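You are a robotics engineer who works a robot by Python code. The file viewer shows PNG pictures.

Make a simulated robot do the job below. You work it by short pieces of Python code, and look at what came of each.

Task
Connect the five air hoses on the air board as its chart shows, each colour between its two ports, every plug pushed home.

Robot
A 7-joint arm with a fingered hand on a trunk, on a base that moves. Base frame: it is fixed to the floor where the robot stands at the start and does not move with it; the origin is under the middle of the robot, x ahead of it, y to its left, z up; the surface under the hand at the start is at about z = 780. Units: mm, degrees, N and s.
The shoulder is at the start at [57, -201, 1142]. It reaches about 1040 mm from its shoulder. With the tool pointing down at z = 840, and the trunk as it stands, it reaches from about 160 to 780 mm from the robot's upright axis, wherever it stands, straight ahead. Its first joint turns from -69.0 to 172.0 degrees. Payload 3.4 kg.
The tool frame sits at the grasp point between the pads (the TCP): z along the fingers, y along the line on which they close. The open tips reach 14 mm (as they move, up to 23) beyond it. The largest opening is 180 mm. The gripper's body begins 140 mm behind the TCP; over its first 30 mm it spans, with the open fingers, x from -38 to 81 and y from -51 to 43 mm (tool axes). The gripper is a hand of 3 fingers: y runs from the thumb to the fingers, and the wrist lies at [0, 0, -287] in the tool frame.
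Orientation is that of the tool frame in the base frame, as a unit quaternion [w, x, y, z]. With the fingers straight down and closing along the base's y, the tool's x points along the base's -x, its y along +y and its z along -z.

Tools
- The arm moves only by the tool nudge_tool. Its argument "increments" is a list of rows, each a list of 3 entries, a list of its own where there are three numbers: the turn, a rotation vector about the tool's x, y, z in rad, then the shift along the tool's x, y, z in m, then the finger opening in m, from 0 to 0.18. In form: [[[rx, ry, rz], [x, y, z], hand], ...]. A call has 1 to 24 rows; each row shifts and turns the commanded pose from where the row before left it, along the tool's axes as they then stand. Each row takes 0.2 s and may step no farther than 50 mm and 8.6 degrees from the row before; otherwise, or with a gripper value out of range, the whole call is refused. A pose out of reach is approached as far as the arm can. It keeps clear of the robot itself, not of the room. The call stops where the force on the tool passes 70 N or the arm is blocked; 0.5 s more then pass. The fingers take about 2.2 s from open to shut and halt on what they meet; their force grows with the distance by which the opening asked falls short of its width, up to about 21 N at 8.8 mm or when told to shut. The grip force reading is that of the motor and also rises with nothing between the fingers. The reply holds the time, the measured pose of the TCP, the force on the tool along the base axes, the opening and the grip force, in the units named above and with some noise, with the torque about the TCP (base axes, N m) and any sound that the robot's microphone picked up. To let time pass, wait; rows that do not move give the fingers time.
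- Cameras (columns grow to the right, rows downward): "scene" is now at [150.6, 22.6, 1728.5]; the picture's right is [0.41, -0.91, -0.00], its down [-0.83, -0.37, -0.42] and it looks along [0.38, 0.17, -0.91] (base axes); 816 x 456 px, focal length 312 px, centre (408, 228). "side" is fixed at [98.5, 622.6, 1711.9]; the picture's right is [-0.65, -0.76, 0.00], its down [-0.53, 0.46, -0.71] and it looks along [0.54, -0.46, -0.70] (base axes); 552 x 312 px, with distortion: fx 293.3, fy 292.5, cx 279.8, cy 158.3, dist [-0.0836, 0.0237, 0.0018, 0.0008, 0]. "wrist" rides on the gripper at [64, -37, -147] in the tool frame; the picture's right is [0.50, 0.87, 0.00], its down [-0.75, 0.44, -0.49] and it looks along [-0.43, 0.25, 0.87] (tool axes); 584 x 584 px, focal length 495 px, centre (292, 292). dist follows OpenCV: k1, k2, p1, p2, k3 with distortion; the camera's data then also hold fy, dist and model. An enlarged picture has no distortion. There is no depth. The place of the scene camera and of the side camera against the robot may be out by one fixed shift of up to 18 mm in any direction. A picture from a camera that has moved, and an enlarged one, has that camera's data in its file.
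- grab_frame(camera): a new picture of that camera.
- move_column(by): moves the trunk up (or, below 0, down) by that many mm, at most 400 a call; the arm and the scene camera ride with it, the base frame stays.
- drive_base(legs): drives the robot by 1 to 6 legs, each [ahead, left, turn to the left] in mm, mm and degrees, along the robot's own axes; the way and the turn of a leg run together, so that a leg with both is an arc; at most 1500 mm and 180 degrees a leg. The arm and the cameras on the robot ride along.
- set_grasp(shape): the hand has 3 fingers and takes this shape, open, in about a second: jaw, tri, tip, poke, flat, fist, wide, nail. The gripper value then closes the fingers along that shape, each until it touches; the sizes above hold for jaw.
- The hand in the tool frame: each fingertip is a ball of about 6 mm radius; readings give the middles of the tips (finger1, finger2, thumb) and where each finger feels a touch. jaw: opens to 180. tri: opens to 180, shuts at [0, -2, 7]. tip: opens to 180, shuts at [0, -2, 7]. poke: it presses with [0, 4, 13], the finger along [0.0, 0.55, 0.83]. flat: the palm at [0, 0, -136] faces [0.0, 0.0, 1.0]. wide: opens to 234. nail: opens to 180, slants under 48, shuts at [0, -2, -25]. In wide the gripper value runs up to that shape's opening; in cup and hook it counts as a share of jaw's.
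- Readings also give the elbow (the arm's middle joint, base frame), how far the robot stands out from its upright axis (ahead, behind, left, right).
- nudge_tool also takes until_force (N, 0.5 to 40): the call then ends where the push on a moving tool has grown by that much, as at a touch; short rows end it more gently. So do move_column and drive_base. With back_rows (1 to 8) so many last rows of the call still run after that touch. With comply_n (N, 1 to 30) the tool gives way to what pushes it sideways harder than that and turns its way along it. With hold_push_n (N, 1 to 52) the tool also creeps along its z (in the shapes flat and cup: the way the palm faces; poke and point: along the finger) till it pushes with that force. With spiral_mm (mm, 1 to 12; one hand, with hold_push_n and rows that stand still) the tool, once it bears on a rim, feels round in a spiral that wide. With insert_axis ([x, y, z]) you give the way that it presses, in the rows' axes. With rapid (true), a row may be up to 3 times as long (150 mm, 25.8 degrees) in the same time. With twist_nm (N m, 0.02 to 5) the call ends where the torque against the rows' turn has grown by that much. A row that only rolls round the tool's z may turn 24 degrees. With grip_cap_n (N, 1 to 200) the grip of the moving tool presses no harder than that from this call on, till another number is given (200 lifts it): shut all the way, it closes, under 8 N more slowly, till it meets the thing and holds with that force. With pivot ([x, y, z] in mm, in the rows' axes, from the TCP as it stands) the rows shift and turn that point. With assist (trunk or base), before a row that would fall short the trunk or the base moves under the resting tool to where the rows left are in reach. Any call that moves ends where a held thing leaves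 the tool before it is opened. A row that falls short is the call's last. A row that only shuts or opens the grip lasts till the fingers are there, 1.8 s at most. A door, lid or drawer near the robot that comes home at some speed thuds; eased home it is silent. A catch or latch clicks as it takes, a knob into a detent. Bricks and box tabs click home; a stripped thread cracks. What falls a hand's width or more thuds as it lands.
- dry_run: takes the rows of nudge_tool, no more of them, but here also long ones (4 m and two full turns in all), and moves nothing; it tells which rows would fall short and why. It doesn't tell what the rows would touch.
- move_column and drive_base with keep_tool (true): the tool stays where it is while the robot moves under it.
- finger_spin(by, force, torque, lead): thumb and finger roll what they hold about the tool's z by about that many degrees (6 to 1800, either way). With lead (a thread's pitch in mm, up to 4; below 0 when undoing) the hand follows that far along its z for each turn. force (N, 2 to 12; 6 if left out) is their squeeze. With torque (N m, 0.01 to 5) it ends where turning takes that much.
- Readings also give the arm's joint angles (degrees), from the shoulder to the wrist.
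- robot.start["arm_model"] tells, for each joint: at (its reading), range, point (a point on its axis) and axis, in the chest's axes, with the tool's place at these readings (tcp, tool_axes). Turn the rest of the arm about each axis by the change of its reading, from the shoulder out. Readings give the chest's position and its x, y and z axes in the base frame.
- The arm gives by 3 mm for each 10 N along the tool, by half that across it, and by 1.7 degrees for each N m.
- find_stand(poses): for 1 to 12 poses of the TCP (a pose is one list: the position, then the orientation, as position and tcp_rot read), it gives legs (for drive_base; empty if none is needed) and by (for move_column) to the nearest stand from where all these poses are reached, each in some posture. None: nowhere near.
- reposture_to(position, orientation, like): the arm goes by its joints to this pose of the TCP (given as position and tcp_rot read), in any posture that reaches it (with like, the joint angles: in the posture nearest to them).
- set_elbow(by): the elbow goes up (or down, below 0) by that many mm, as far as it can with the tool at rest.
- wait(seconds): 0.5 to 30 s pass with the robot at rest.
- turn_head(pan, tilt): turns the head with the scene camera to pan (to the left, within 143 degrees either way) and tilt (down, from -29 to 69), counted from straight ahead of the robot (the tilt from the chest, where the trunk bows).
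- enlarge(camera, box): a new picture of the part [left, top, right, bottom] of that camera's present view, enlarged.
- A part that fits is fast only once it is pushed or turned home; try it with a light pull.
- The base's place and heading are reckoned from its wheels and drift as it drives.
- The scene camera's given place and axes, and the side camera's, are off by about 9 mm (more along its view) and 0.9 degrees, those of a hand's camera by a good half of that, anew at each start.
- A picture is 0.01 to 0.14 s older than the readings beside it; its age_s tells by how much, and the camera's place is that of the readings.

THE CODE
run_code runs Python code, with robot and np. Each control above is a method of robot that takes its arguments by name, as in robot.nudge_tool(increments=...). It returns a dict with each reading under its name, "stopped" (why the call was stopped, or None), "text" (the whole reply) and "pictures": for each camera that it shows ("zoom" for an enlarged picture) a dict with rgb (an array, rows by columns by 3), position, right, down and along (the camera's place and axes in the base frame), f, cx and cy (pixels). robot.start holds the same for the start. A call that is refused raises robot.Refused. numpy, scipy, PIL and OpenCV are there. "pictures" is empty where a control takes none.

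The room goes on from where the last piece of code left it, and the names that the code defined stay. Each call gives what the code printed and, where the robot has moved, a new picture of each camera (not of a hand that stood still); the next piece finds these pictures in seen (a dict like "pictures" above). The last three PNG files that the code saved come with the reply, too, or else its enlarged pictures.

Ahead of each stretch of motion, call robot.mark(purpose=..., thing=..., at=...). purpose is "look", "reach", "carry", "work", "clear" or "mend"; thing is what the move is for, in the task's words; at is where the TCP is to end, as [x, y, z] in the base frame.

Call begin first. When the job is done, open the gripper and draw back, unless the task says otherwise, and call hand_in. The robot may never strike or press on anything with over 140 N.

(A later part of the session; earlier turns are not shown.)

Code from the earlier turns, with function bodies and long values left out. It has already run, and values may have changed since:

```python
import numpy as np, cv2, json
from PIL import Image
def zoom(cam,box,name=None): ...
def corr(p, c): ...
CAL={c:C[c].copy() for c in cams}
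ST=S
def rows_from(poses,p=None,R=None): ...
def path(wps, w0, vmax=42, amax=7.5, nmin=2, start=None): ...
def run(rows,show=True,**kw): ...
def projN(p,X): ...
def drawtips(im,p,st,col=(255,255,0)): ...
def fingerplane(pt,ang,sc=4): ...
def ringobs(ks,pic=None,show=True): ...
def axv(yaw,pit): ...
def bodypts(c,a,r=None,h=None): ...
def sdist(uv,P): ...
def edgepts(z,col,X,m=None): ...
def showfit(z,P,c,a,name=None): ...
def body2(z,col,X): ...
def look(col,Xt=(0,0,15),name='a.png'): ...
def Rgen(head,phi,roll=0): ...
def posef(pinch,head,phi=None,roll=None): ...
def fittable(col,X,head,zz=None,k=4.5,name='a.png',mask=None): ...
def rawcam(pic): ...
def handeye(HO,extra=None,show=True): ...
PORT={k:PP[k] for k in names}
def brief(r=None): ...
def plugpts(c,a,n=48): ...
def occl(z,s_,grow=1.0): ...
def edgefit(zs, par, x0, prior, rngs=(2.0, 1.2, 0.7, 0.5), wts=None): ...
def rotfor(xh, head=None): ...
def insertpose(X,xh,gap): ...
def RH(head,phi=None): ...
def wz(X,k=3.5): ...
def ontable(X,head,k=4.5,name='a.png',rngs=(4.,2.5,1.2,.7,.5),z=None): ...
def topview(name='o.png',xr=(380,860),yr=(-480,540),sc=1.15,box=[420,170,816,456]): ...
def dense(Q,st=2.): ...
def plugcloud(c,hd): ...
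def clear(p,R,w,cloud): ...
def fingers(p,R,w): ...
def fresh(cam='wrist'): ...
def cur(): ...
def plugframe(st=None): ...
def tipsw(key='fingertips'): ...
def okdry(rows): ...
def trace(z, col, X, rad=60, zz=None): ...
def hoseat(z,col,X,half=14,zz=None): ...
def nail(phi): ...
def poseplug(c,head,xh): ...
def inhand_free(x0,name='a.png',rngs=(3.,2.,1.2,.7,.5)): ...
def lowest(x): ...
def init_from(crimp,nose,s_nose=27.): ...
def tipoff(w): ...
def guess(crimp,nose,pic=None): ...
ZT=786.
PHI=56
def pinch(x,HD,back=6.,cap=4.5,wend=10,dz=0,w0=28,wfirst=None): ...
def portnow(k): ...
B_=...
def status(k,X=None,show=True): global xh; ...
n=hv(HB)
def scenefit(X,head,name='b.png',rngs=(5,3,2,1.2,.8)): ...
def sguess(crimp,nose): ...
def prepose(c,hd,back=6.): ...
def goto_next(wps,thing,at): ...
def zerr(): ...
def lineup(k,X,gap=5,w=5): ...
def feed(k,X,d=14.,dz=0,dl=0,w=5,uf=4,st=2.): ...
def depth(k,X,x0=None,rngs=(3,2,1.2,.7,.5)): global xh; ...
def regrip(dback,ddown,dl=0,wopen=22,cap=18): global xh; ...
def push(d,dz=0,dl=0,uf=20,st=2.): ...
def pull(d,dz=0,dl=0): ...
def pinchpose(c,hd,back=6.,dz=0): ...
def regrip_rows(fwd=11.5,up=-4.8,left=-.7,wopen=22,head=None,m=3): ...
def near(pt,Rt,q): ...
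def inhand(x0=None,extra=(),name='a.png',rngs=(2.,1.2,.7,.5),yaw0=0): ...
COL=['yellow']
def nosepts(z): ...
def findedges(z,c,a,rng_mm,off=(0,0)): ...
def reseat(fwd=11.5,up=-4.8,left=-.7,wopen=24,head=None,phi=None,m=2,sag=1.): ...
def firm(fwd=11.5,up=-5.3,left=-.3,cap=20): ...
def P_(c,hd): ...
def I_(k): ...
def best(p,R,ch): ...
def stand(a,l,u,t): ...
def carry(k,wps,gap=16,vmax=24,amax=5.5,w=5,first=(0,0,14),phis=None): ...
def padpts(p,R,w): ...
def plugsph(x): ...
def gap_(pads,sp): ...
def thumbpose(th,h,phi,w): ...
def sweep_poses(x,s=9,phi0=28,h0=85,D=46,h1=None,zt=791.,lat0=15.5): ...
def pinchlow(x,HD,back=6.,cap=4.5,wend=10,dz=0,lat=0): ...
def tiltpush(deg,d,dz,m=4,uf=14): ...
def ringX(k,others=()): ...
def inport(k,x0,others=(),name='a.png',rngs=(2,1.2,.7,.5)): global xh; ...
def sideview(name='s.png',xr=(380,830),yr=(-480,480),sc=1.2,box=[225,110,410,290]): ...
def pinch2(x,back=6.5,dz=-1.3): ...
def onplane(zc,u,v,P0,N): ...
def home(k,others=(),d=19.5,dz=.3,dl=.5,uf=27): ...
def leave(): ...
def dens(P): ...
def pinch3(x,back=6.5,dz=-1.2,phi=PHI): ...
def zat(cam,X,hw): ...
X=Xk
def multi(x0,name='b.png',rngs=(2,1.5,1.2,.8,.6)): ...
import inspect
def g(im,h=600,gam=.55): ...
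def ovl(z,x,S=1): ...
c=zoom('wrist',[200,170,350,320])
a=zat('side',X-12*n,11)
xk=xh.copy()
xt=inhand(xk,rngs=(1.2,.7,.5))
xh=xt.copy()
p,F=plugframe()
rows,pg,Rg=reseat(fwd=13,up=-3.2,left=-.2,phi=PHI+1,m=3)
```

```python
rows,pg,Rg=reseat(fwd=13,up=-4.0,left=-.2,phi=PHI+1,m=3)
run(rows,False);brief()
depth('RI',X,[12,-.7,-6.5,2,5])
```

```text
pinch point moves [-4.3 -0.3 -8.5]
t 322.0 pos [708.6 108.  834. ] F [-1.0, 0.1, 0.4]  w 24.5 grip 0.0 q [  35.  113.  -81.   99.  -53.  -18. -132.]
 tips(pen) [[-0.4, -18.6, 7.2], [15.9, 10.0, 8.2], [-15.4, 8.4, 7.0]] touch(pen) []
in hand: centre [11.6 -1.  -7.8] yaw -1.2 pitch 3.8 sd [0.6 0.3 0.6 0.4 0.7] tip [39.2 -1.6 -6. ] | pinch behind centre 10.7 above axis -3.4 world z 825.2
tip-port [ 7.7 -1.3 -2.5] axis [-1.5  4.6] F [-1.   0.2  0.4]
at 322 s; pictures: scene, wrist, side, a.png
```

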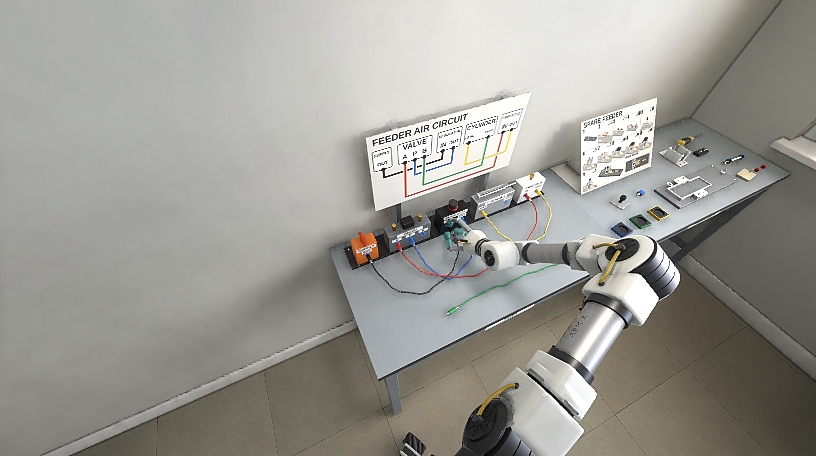

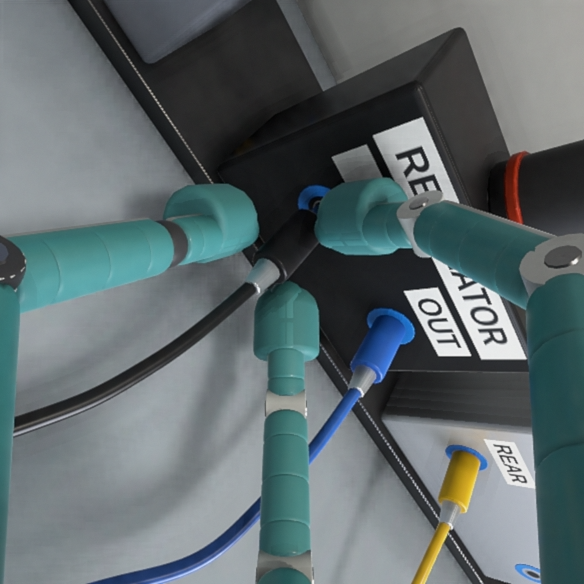

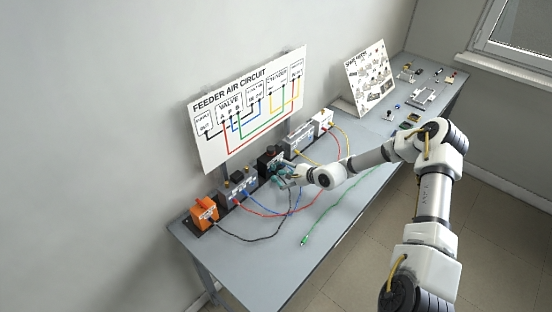

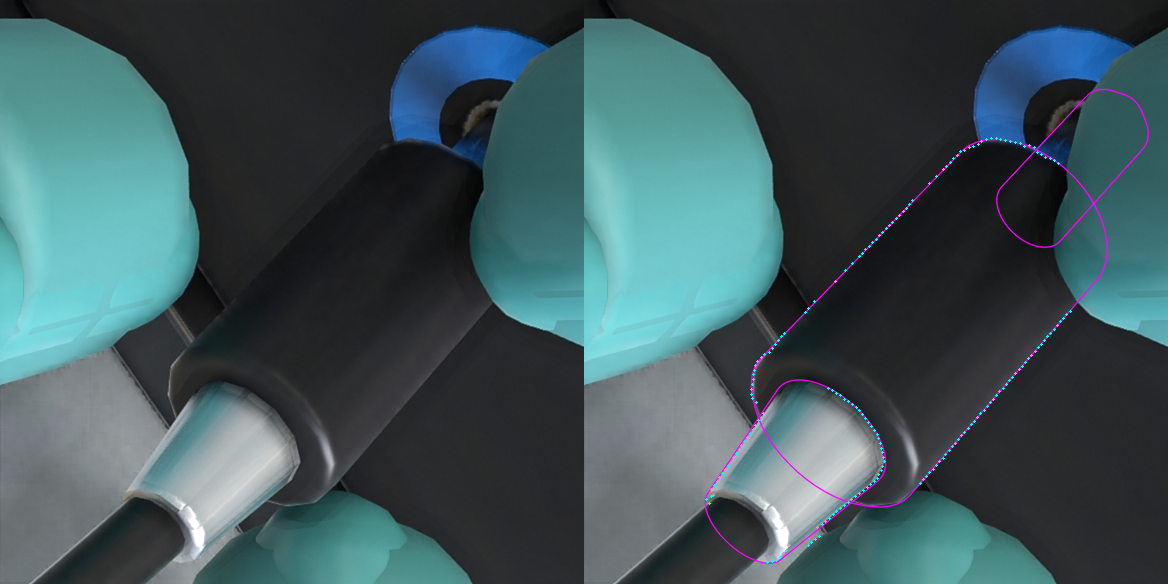

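```python
firm(fwd=12.2,up=-6.2,left=-.3)
Image.fromarray(zoom('wrist',[218,180,338,300])['rgb']).save('a.png')
```

```text
shift [-0.5 -0.7 -1.6]
t 323.4 pos [707.6 107.6 833.3] F [0.2, 0.1, 2.5] [0.44, 0.14, 1.05] w 17.4 grip 10.5 q [  35.  113.  -81.   99.  -54.  -18. -132.]
 tips(pen) [[0.1, -12.4, 5.9], [9.0, 4.5, 6.4], [-11.1, 6.6, 6.8]] touch(pen) [[-0.2, -11.2, 11.6], [5.6, 3.5, 6.7], [-6.5, 5.3, 4.9]]
at 323 s; pictures: scene, wrist, side, a.png
```

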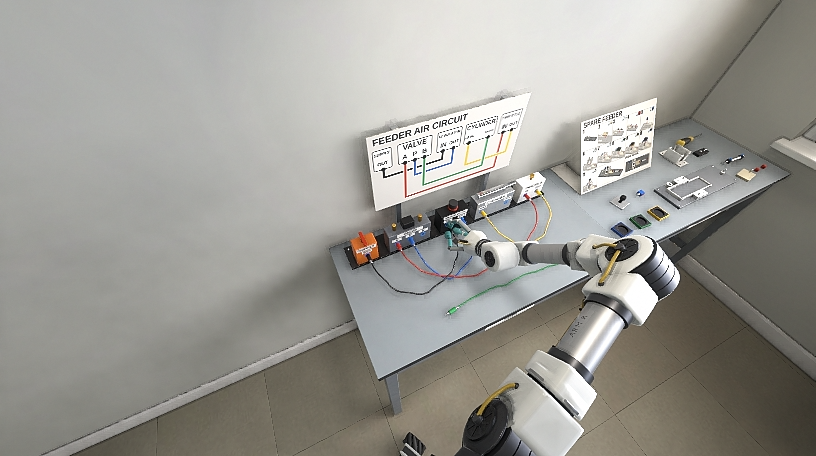

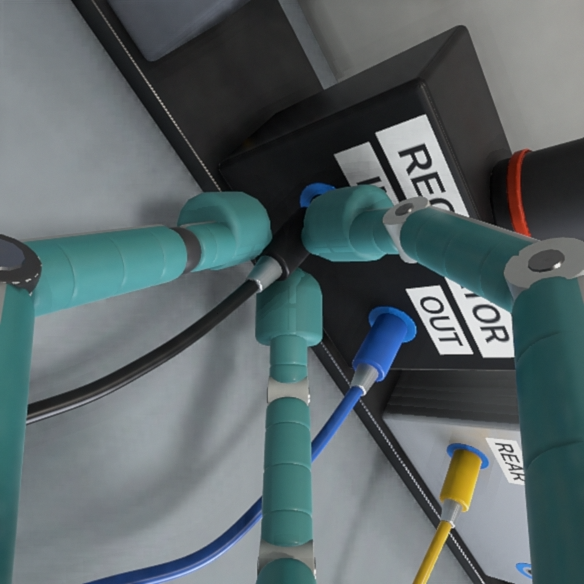

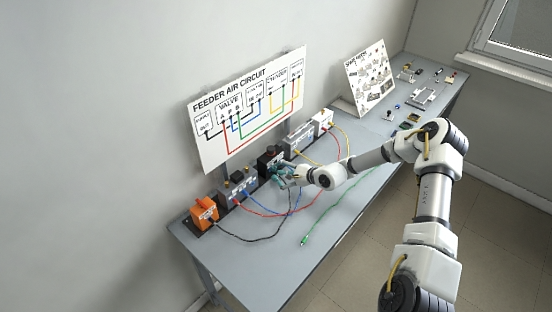

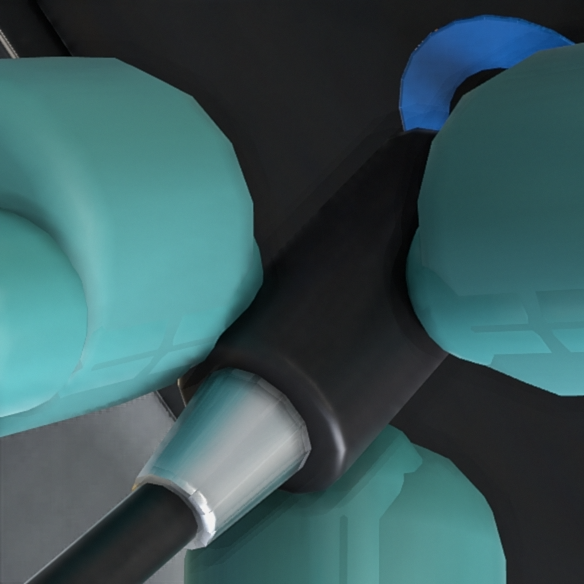

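```python
print(home('RI',d=19.5,dz=.3,dl=.5));print(ST['text'][:400])
```

```text
t 325.7 pos [720.3 109.7 835.2] F [-11.8, -2.7, 6.2]  w 18.6 grip 19.8 q [  34.  111.  -79.   96.  -53.  -17. -133.]
 tips(pen) [[-0.5, -11.1, 5.4], [8.9, 4.7, 6.2], [-10.0, 5.8, 5.4]] touch(pen) [[-0.2, -10.3, 11.7], [6.1, 4.6, 5.0], [-6.9, 4.8, 5.2]]
 >> heard: snap
moved [12.3 -0.9  0.8]
torque [ -26.8 -127.6    0. ]
t 327.1 pos [718.2 109.8 833.9] F [2.8, -0.9, 3.3] [2.29, -0.84, 3.14] w 18.6 grip 20.4 q [  34.  112.  -79.   98.  -53.  -18. -133.]
 tips(pen) [[0.3, -11.9, 5.6], [9.5, 3.8, 6.3], [-10.0, 5.8, 5.4]] touch(pen) [[0.2, -9.6, 11.7], [7.2, 2.1, 4.5], [-6.8, 5.2, 5.3]]
moved [-2.1  0.1  0.4] F [ 2.2 -1.1  3.1]
True
clock: 327.1
position: [718.2, 109.8, 833.9]
tcp_rot: [0.094, 0.832, 0.28, 0.469]
contact_force: [2.8, -0.9, 3.3]
mean force: [2.29, -0.84, 3.14]
wrist_torque: [0.01, -0.13, 0.02]
grip_width: 18.6
grasp_force: 20.4
shape: jaw
fingertips: [[10.2, 6.2, 5.6], [-8.0, 6.3, 6.3], [0.0, -11.6, 5.4]]
touch: [[8.2, 5.0, 11.7], [-5.4, 5.2, 4.5], [-1.1, -8.5, 5.3]]
joint angles: [34.1, 111.8, -79.2, 97.5, -5
at 327 s; pictures: scene, wrist, side, a.png
```

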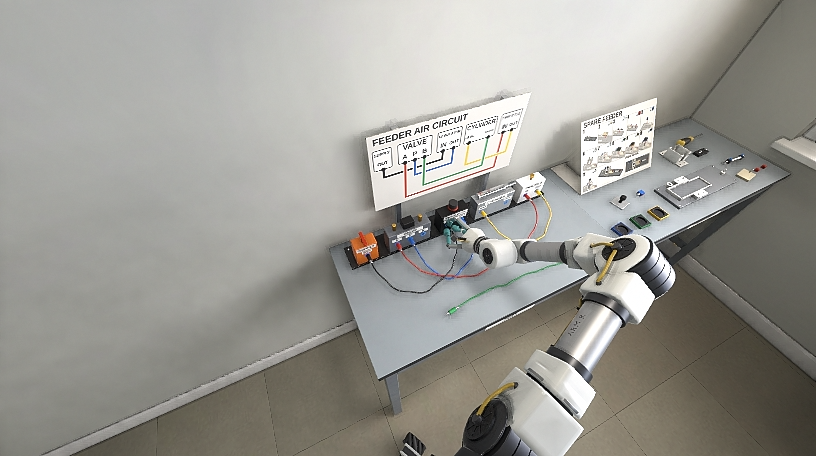

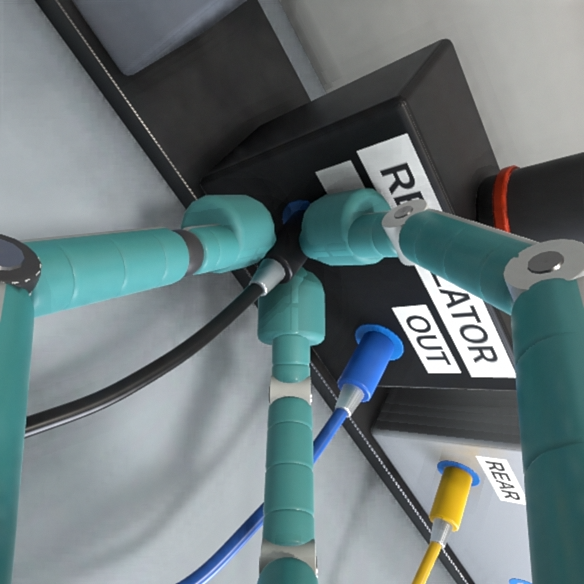

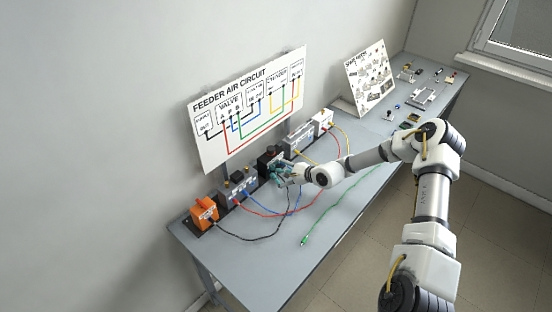

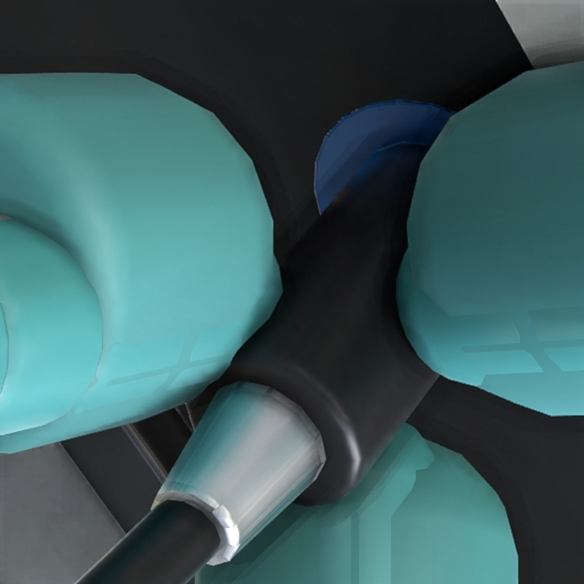

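```python
topview()
```

```text
at 327 s; pictures: o.png
```

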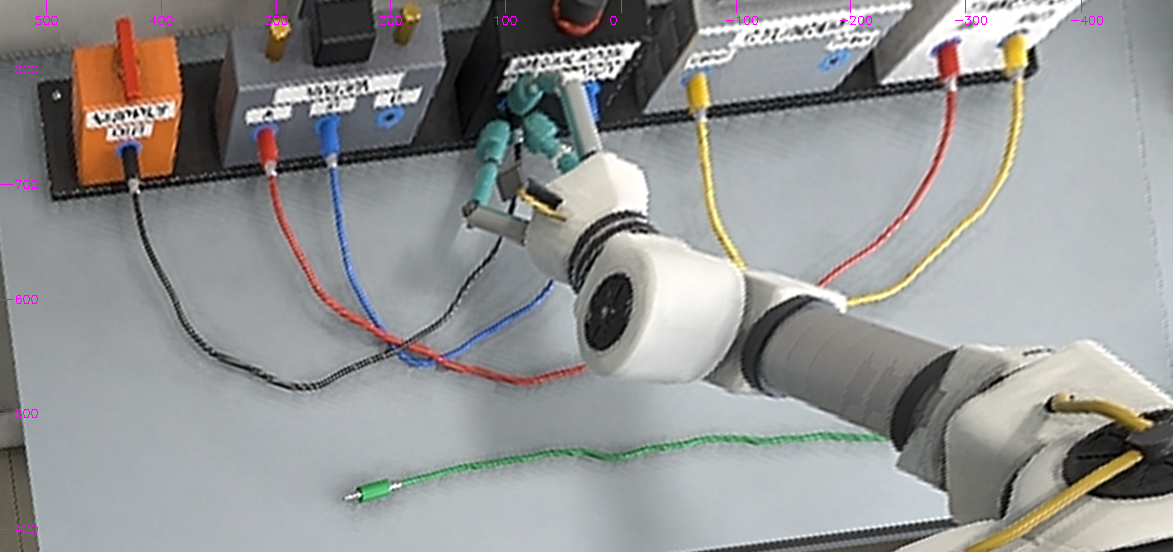

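```python
COL[0]='green'
xs=np.array([483,-385,ZT,-88.])
pre,Rg=prepose(xs,xs[3]);print(pre)
wps=[(np.array([665,60,875.]),RH(-5),28),(np.array([560,-200,868.]),RH(-58),28),(pre,Rg,28)]
lv=leave();r1=rows_from(lv);r2=path(wps,28,start=lv[-1][:2]);print(len(r1),len(r2))
print(robot.dry_run(increments=(r1+r2)[:24])['text'])
pg,Rg2=pinchpose(xs,xs[3],6.5,-1.2)
big=[lv[-1]]+wps+[(pg,Rg2,10),(np.array([520,-380,850.]),RH(-75),5),(np.array([640,-260,890.]),RH(-30),5),(np.array([700,-170,880.]),RH(0),5),I_('CF')+(5,)]
print(robot.dry_run(increments=rows_from(big))['text'])
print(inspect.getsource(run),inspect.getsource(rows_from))
```

```text
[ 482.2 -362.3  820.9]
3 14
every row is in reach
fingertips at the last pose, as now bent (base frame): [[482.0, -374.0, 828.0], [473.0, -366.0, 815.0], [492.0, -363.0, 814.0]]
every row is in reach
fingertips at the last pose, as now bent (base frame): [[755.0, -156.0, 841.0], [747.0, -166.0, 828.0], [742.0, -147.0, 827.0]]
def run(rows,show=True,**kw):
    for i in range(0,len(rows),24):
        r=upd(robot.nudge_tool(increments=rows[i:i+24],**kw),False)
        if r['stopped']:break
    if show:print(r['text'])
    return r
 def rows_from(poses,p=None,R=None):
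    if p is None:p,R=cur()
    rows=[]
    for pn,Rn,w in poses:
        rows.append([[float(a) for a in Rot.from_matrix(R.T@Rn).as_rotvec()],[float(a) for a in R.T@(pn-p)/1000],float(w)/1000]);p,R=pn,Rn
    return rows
at 327 s; pictures: scene, wrist, side
```

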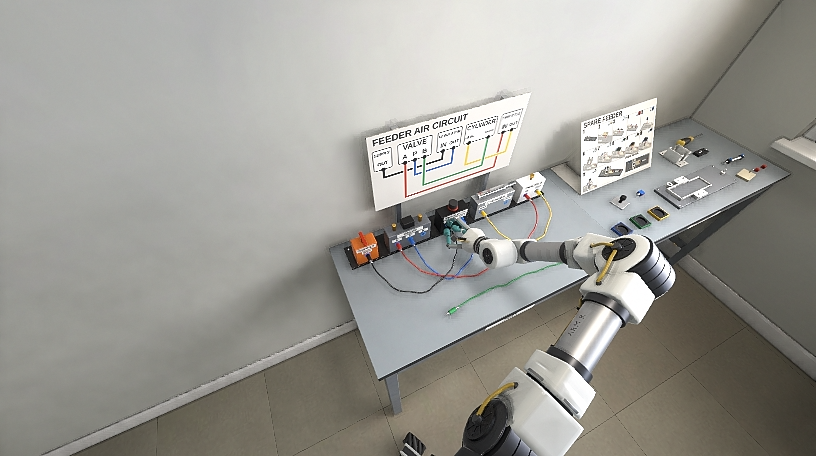

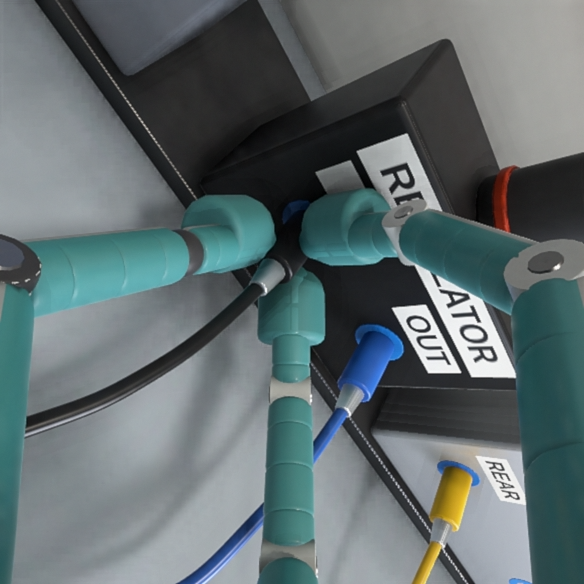

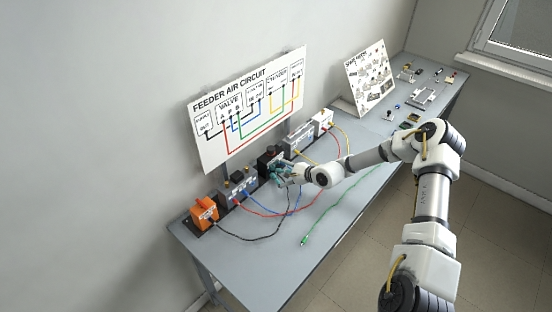

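```python
goto_next(wps,('black hose plug','green hose plug'),pg)
xy=ontable(xs[:3],xs[3],rngs=(6,4,2.5,1.2,.7,.5))
```

```text
t 333.1 pos [ 481.7 -362.4  822.6] F [0.5, -0.9, 0.5]  w 28.2 grip 0.1 q [ -10.  115.  -77.   88.   55.  -35. -142.]
 tips(pen) [[0.8, -20.6, 7.6], [17.8, 9.9, 7.7], [-16.9, 9.9, 6.3]] touch(pen) []
on bench [ 483.2 -382.2  785.8  -87.6] sd [0.2 0.4 0.4 0.3]
at 333 s; pictures: scene, wrist, side, a.png
```

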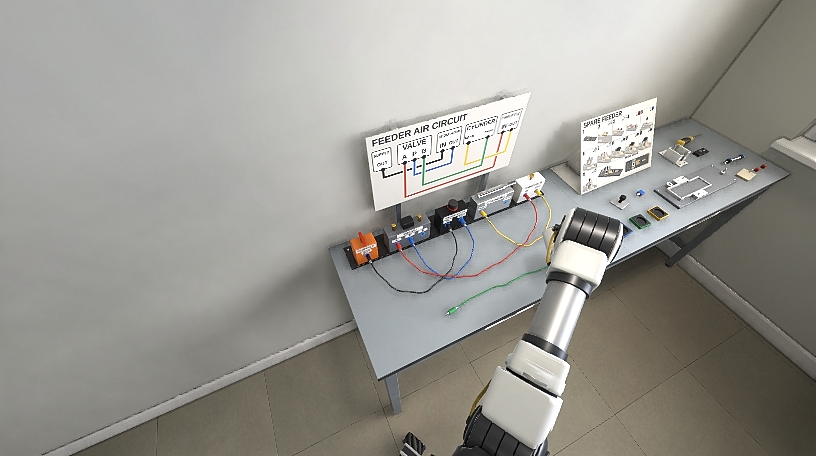

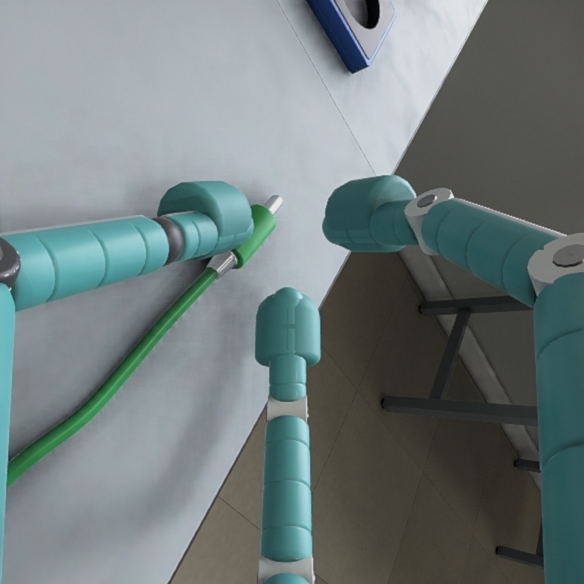

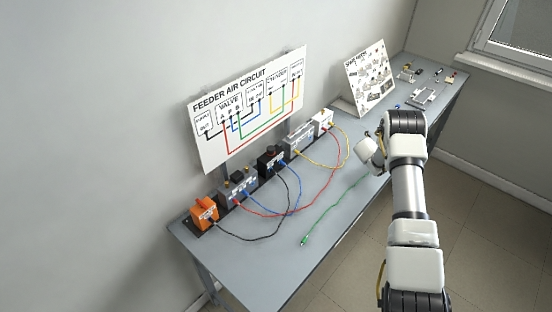

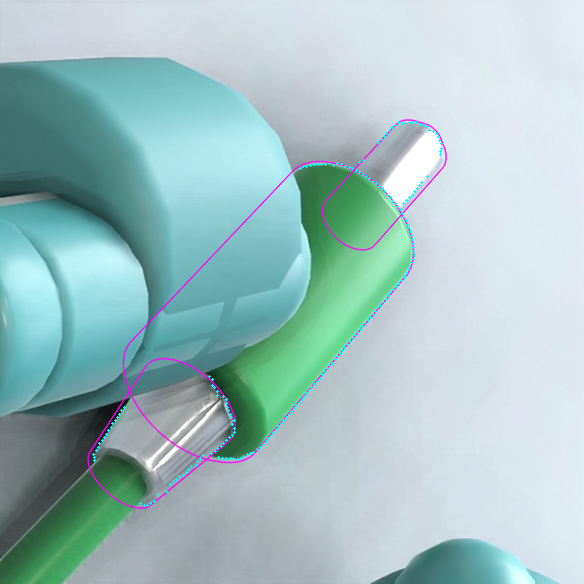

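```python
pinch3(xy,back=6.5,phi=PHI)
xh=inhand(yaw0=0,rngs=(3,2,1.2,.7,.5))
```

```text
t 336.1 pos [ 483.6 -375.9  797.1] F [0.7, -0.3, 3.0] [0.78, 0.38, 2.44] w 18.2 grip 4.4 q [ -10.  111.  -77.   83.   54.  -34. -142.]
 tips(pen) [[0.5, -8.8, 5.0], [12.0, 4.5, 5.6], [-11.2, 6.2, 5.7]] touch(pen) [[0.5, -4.0, 8.4], [7.2, 5.5, 6.6], [-8.1, 8.4, 8.7]]
aim [ 482.8 -374.   795.3] at [ 485.1 -374.9  795.2] tips z [799.7 788.3 786.9]
in hand: centre [  8.5  -1.  -10.2] yaw 2.2 pitch -1.5 sd [1.  0.5 1.1 0.5 0.9] tip [ 36.1   0.  -10.9] | pinch behind centre 6.9 above axis 2.4 world z 785.0
at 336 s; pictures: scene, wrist, side, a.png
```

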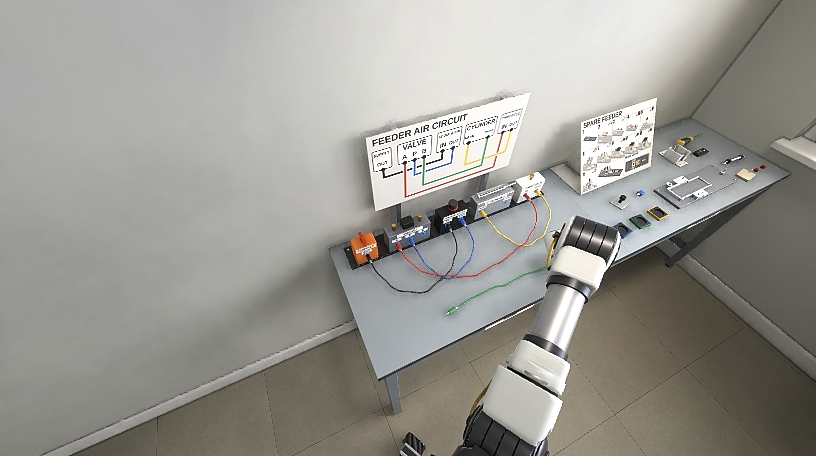

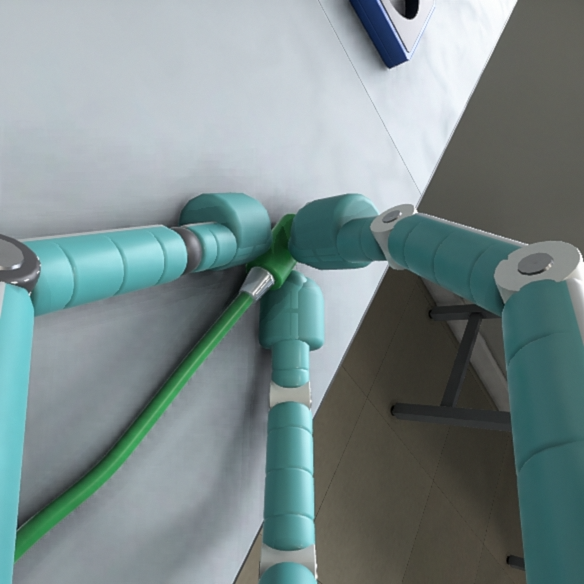

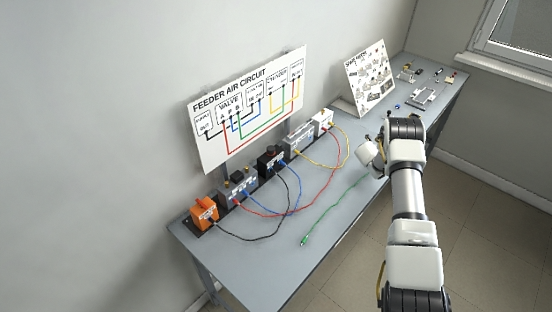

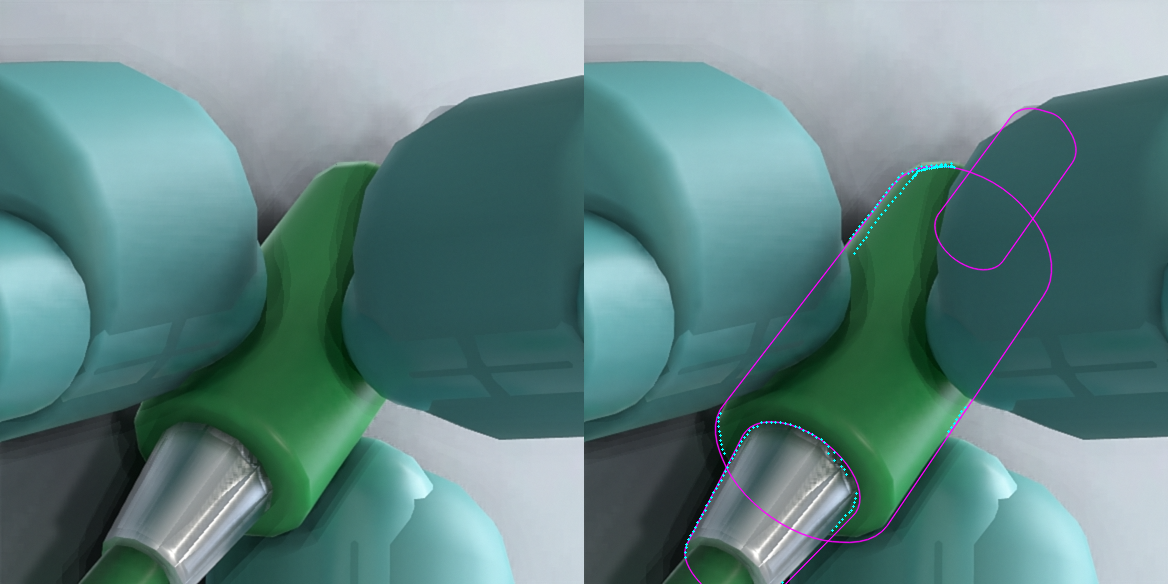

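```python
k='CF'
pi,Ri=insertpose(PORT[k],xh,14);print(pi)
robot.mark(purpose='carry',thing='green hose plug to CYLINDER FRONT',at=[float(a) for a in pi])
ok=carry(k,[((512,-356,850),-76),((605,-268,888),-40),((692,-180,872),-2)],gap=14)
if ok:X=status(k)
```

```text
[ 725.5 -159.6  837.9]
20
t 343.5 pos [ 724.1 -159.   835.3] F [0.0, 1.3, 0.1]  w 16.2 grip 3.2 q [   1.  107.  -73.   52. -114.  -40.  -47.]
 tips(pen) [[-0.6, -9.2, 4.9], [11.7, 6.2, 6.5], [-11.9, 6.4, 6.5]] touch(pen) [None, [6.9, 6.5, 6.9], [-8.4, 6.9, 7.2]]
in hand: centre [ 5.2 -0.2 -5.8] yaw 3.4 pitch -1.2 sd [1.2 0.6 1.3 0.6 1.1] tip [32.8  1.4 -6.4] | pinch behind centre 3.3 above axis -3.1 world z 827.8
CF left,up,radius [0.2, 0.29, 10.37] inl 0.90 D 200
tip-port(fwd,left,up) [-18.5   1.4   0.1] (seen) axis [ 1.3 -0. ] F(fwd,left,up) [0.2 1.3 0.1]
at 344 s; pictures: scene, wrist, side, a.png
```

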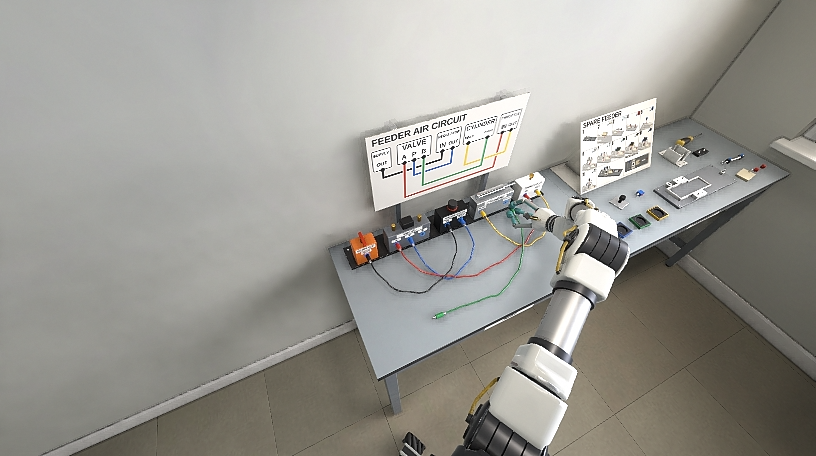

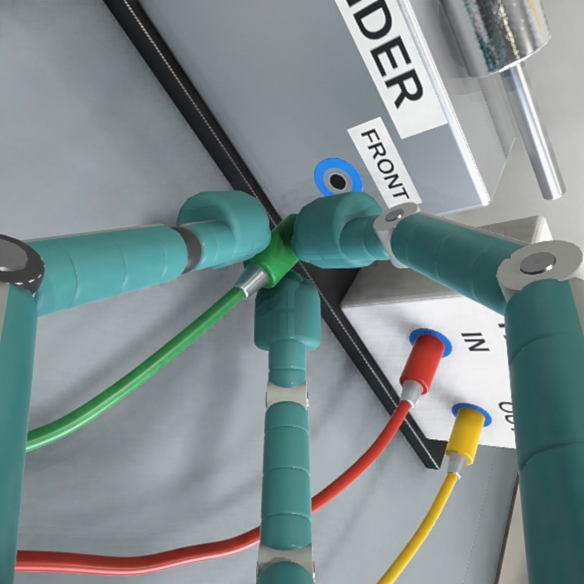

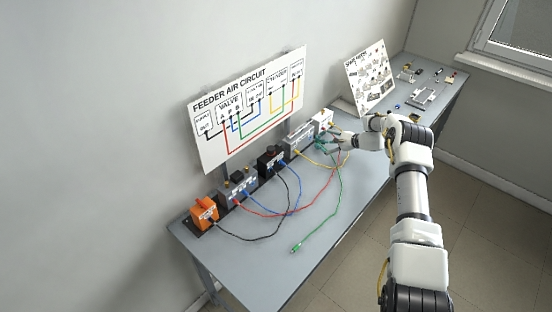

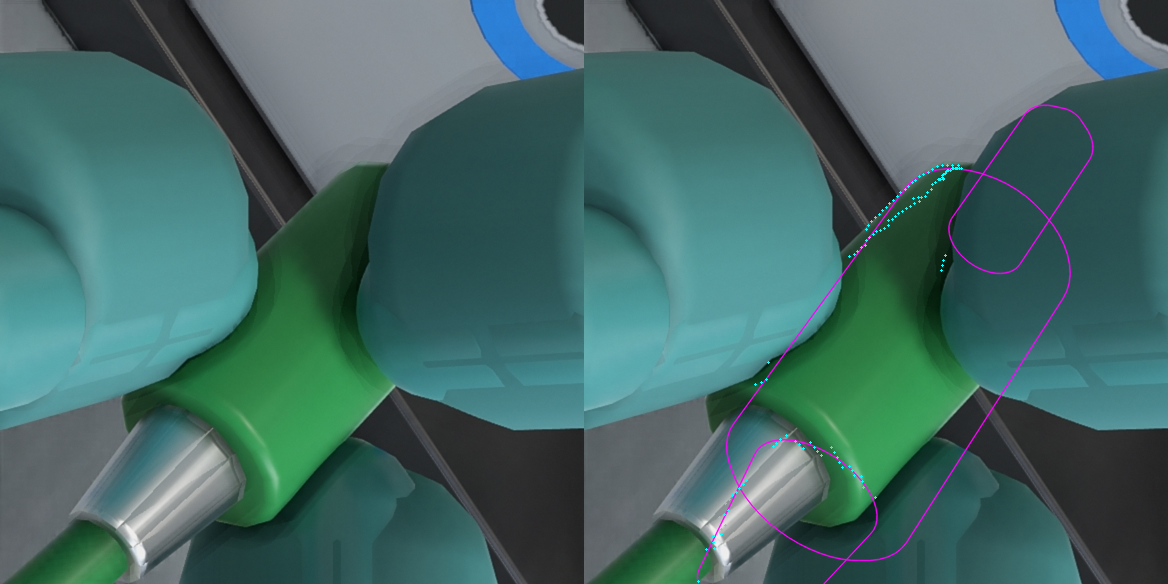

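```python
xh=inhand(np.array([9,-1,-10,-2,5.]),rngs=(3,2,1.2,.7,.5))
X=status(k)
```

```text
in hand: centre [  8.6  -0.6 -10.5] yaw -2.9 pitch 3.7 sd [1.  0.5 1.  0.6 1. ] tip [36.1 -2.1 -8.7] | pinch behind centre 6.7 above axis 2.0 world z 823.2
in hand: centre [  8.6  -0.6 -10.4] yaw -3.0 pitch 3.7 sd [1.  0.5 1.  0.6 1. ] tip [36.1 -2.1 -8.7] | pinch behind centre 6.6 above axis 2.0 world z 823.3
CF left,up,radius [0.2, 0.29, 10.37] inl 0.90 D 200
tip-port(fwd,left,up) [-15.2  -2.2  -2.1] (seen) axis [-5.1  4.9] F(fwd,left,up) [0.2 1.3 0.1]
at 344 s; pictures: a.png
```

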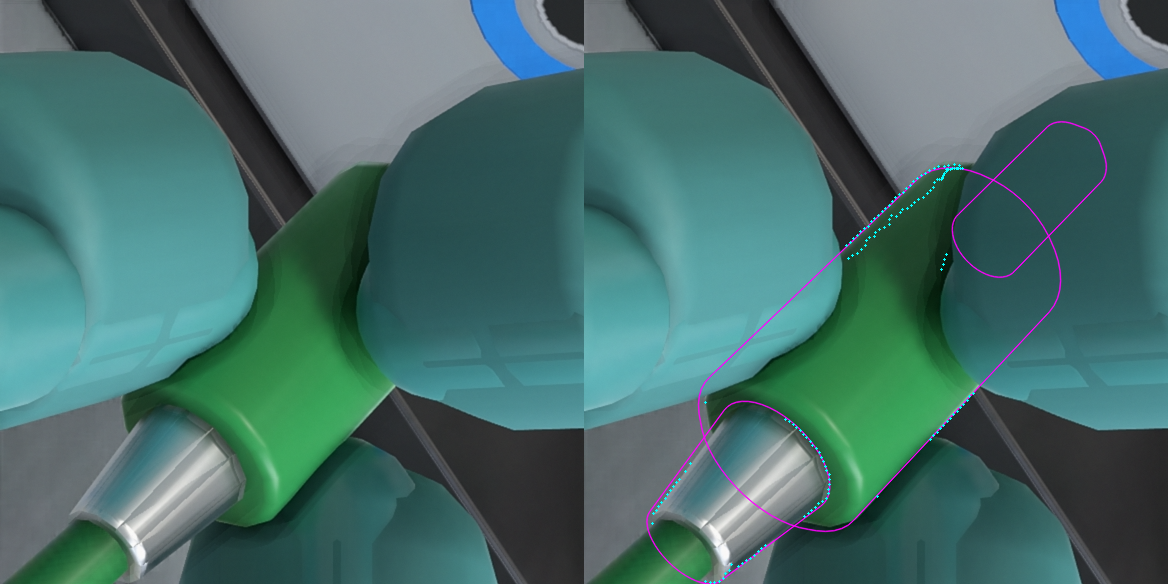

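```python
robot.mark(purpose='work',thing='green hose plug into CYLINDER FRONT',at=[float(a) for a in insertpose(X,xh,-14)[0]])
X=lineup(k,X,gap=4)
```

```text
t 345.4 pos [ 735.7 -158.7  840.5] F [-0.8, -0.8, 0.2]  w 16.0 grip 3.3 q [  -9.  106.  -62.   44. -130.  -44.  -33.]
 tips(pen) [[0.1, -8.1, 5.4], [11.6, 7.9, 5.6], [-11.9, 6.4, 6.5]] touch(pen) [None, [5.8, 7.7, 6.8], [-7.3, 6.2, 7.4]]
in hand: centre [  9.3  -1.3 -11.4] yaw -4.2 pitch 5.2 sd [0.9 0.5 1.  0.6 1.2] tip [36.7 -3.3 -8.9] | pinch behind centre 8.2 above axis 2.8 world z 828.6
CF left,up,radius [-0.01, 0.42, 10.62] inl 0.88 D 197
tip-port(fwd,left,up) [-3.7 -0.5  0. ] (seen) axis [-1.3  1.3] F(fwd,left,up) [-0.9 -0.7  0.2]
at 345 s; pictures: scene, wrist, side, a.png
```

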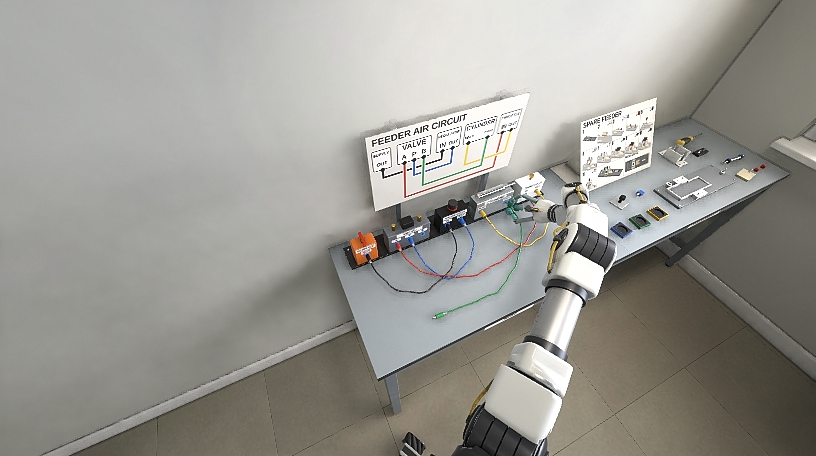

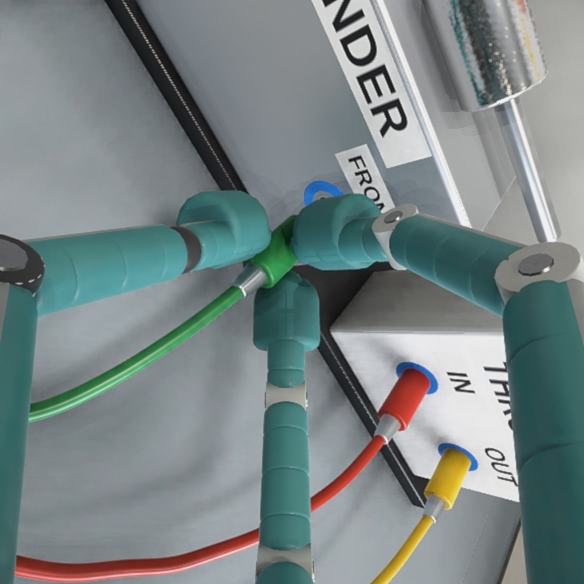

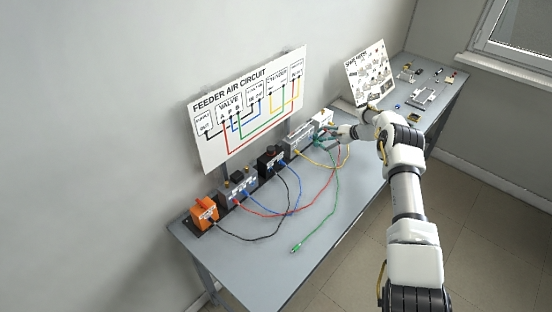

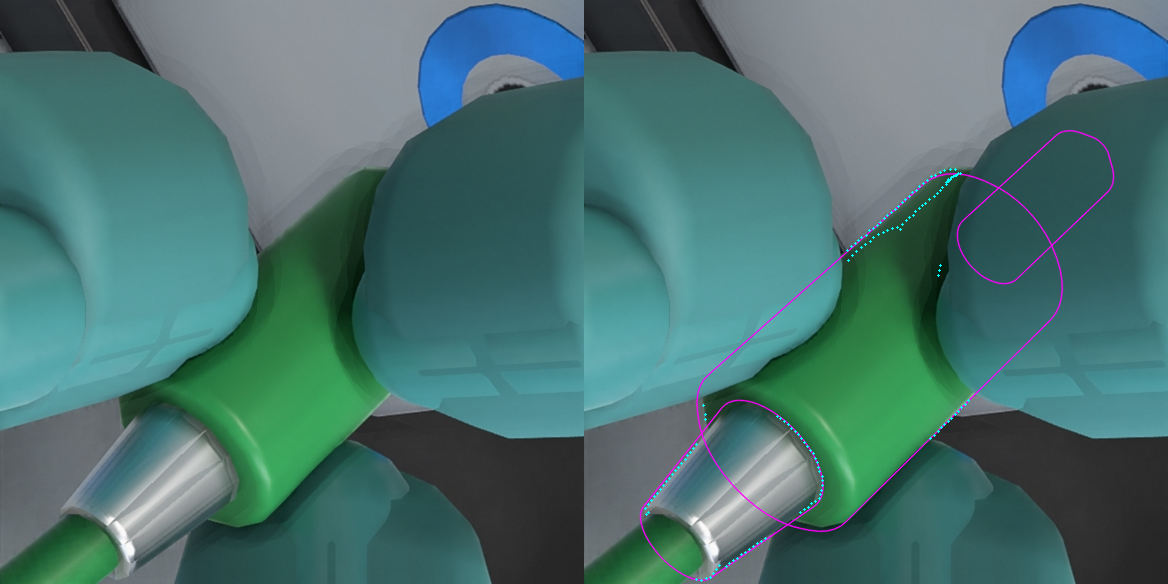

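```python
COL[0]=None
x_a=xh.copy()
X=status(k,X)
print(x_a,xh)
```

```text
in hand: centre [  9.8  -1.3 -11.4] yaw -3.4 pitch 7.1 sd [0.8 0.4 0.9 0.6 1.5] tip [37.1 -2.9 -8. ] | pinch behind centre 8.5 above axis 3.1 world z 828.6
CF left,up,radius [0.01, 0.42, 10.61] inl 0.89 D 197
tip-port(fwd,left,up) [-3.3 -0.1  1. ] (seen) axis [-0.5  3.2] F(fwd,left,up) [-0.9 -0.7  0.2]
[  9.3  -1.3 -11.4  -4.2   5.2] [  9.8  -1.3 -11.4  -3.4   7.1]
at 345 s; pictures: a.png
```

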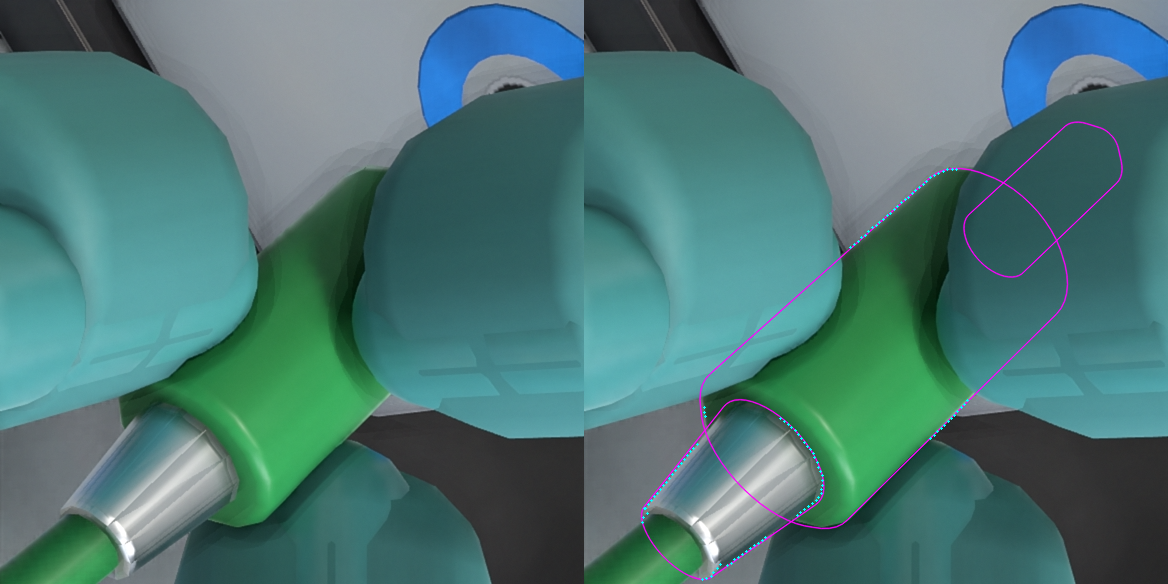

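```python
feed(k,X,12.5,dz=-.7,dl=.2,uf=5.5)
x0=xh.copy();x0[0]-=1.5
depth(k,X,x0)
```

```text
t 347.2 pos [ 749.5 -158.2  840.5] F [-2.8, 0.3, 0.2]  w 15.4 grip 4.2 q [ -12.  104.  -56.   41. -134.  -44.  -30.]
 tips(pen) [[0.1, -8.1, 5.4], [11.4, 7.3, 6.8], [-11.9, 6.4, 6.5]] touch(pen) [None, [5.9, 6.5, 7.1], [-7.1, 7.3, 7.1]]
moved [11.5  0.1 -0.6]
in hand: centre [  7.8  -1.6 -13.1] yaw -4.5 pitch 5.8 sd [0.8 0.4 0.9 0.5 1.1] tip [ 35.2  -3.8 -10.3] | pinch behind centre 5.9 above axis 4.3 world z 826.4
tip-port [ 6.1 -0.9 -1.9] axis [-1.6  1.9] F [-2.7  0.7  0.2]
at 347 s; pictures: scene, wrist, side, a.png
```

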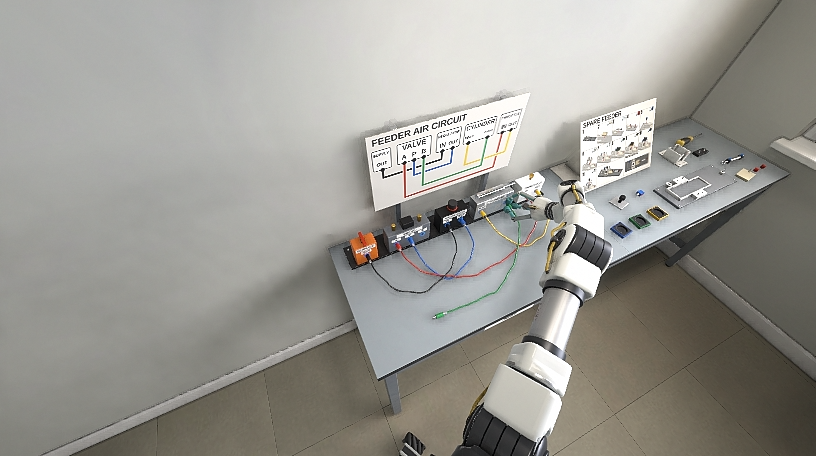

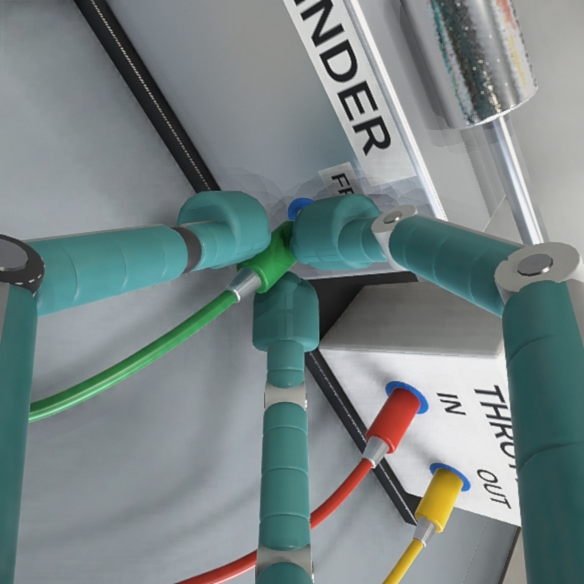

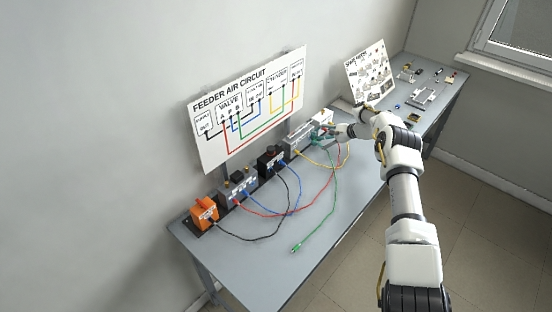

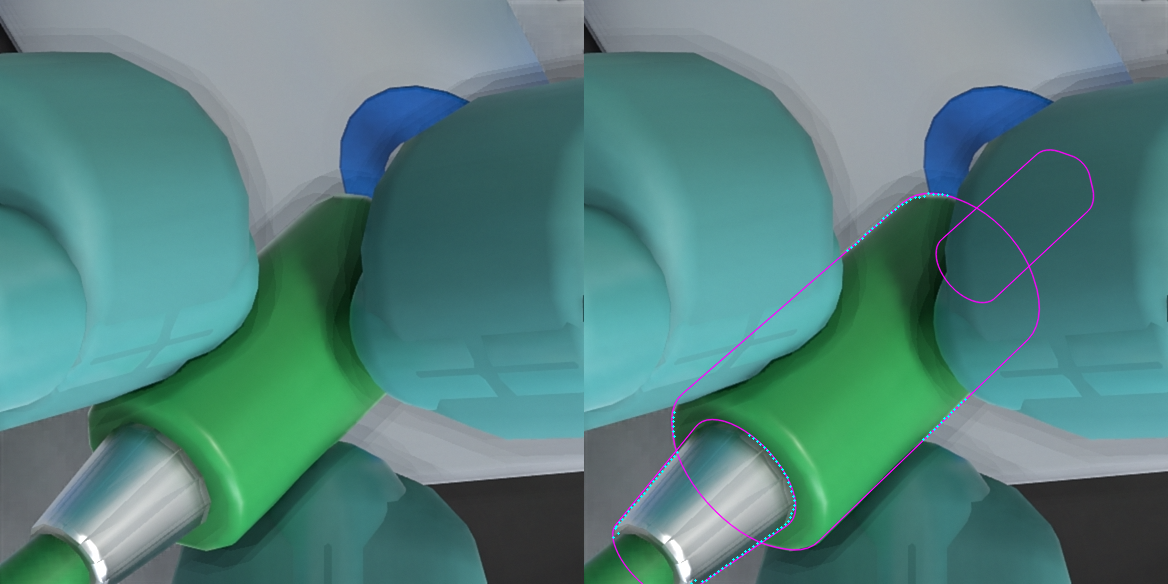

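```python
rows,pg,Rg=reseat(fwd=13,up=-4.4,left=-.2,phi=PHI+1,m=3)
if okdry(rows):
    run(rows,False);brief()
    depth(k,X,[12,-.7,-7,0,5])
```

```text
pinch point moves [-5.4 -1.5 -8.7]
t 349.3 pos [ 742.8 -158.4  830.4] F [-1.0, 0.8, 0.5]  w 25.0 grip 0.0 q [  -4.  104.  -66.   46. -120.  -41.  -42.]
 tips(pen) [[0.7, -17.5, 7.2], [16.0, 8.8, 7.1], [-15.4, 9.0, 7.0]] touch(pen) []
in hand: centre [12.6  0.1 -7.1] yaw -2.7 pitch 4.5 sd [0.5 0.3 0.5 0.3 0.7] tip [40.1 -1.2 -5. ] | pinch behind centre 12.0 above axis -3.2 world z 824.8
tip-port [ 8.3 -1.6 -1.6] axis [-2.7  5.7] F [-0.9  0.9  0.5]
at 349 s; pictures: scene, wrist, side, a.png
```

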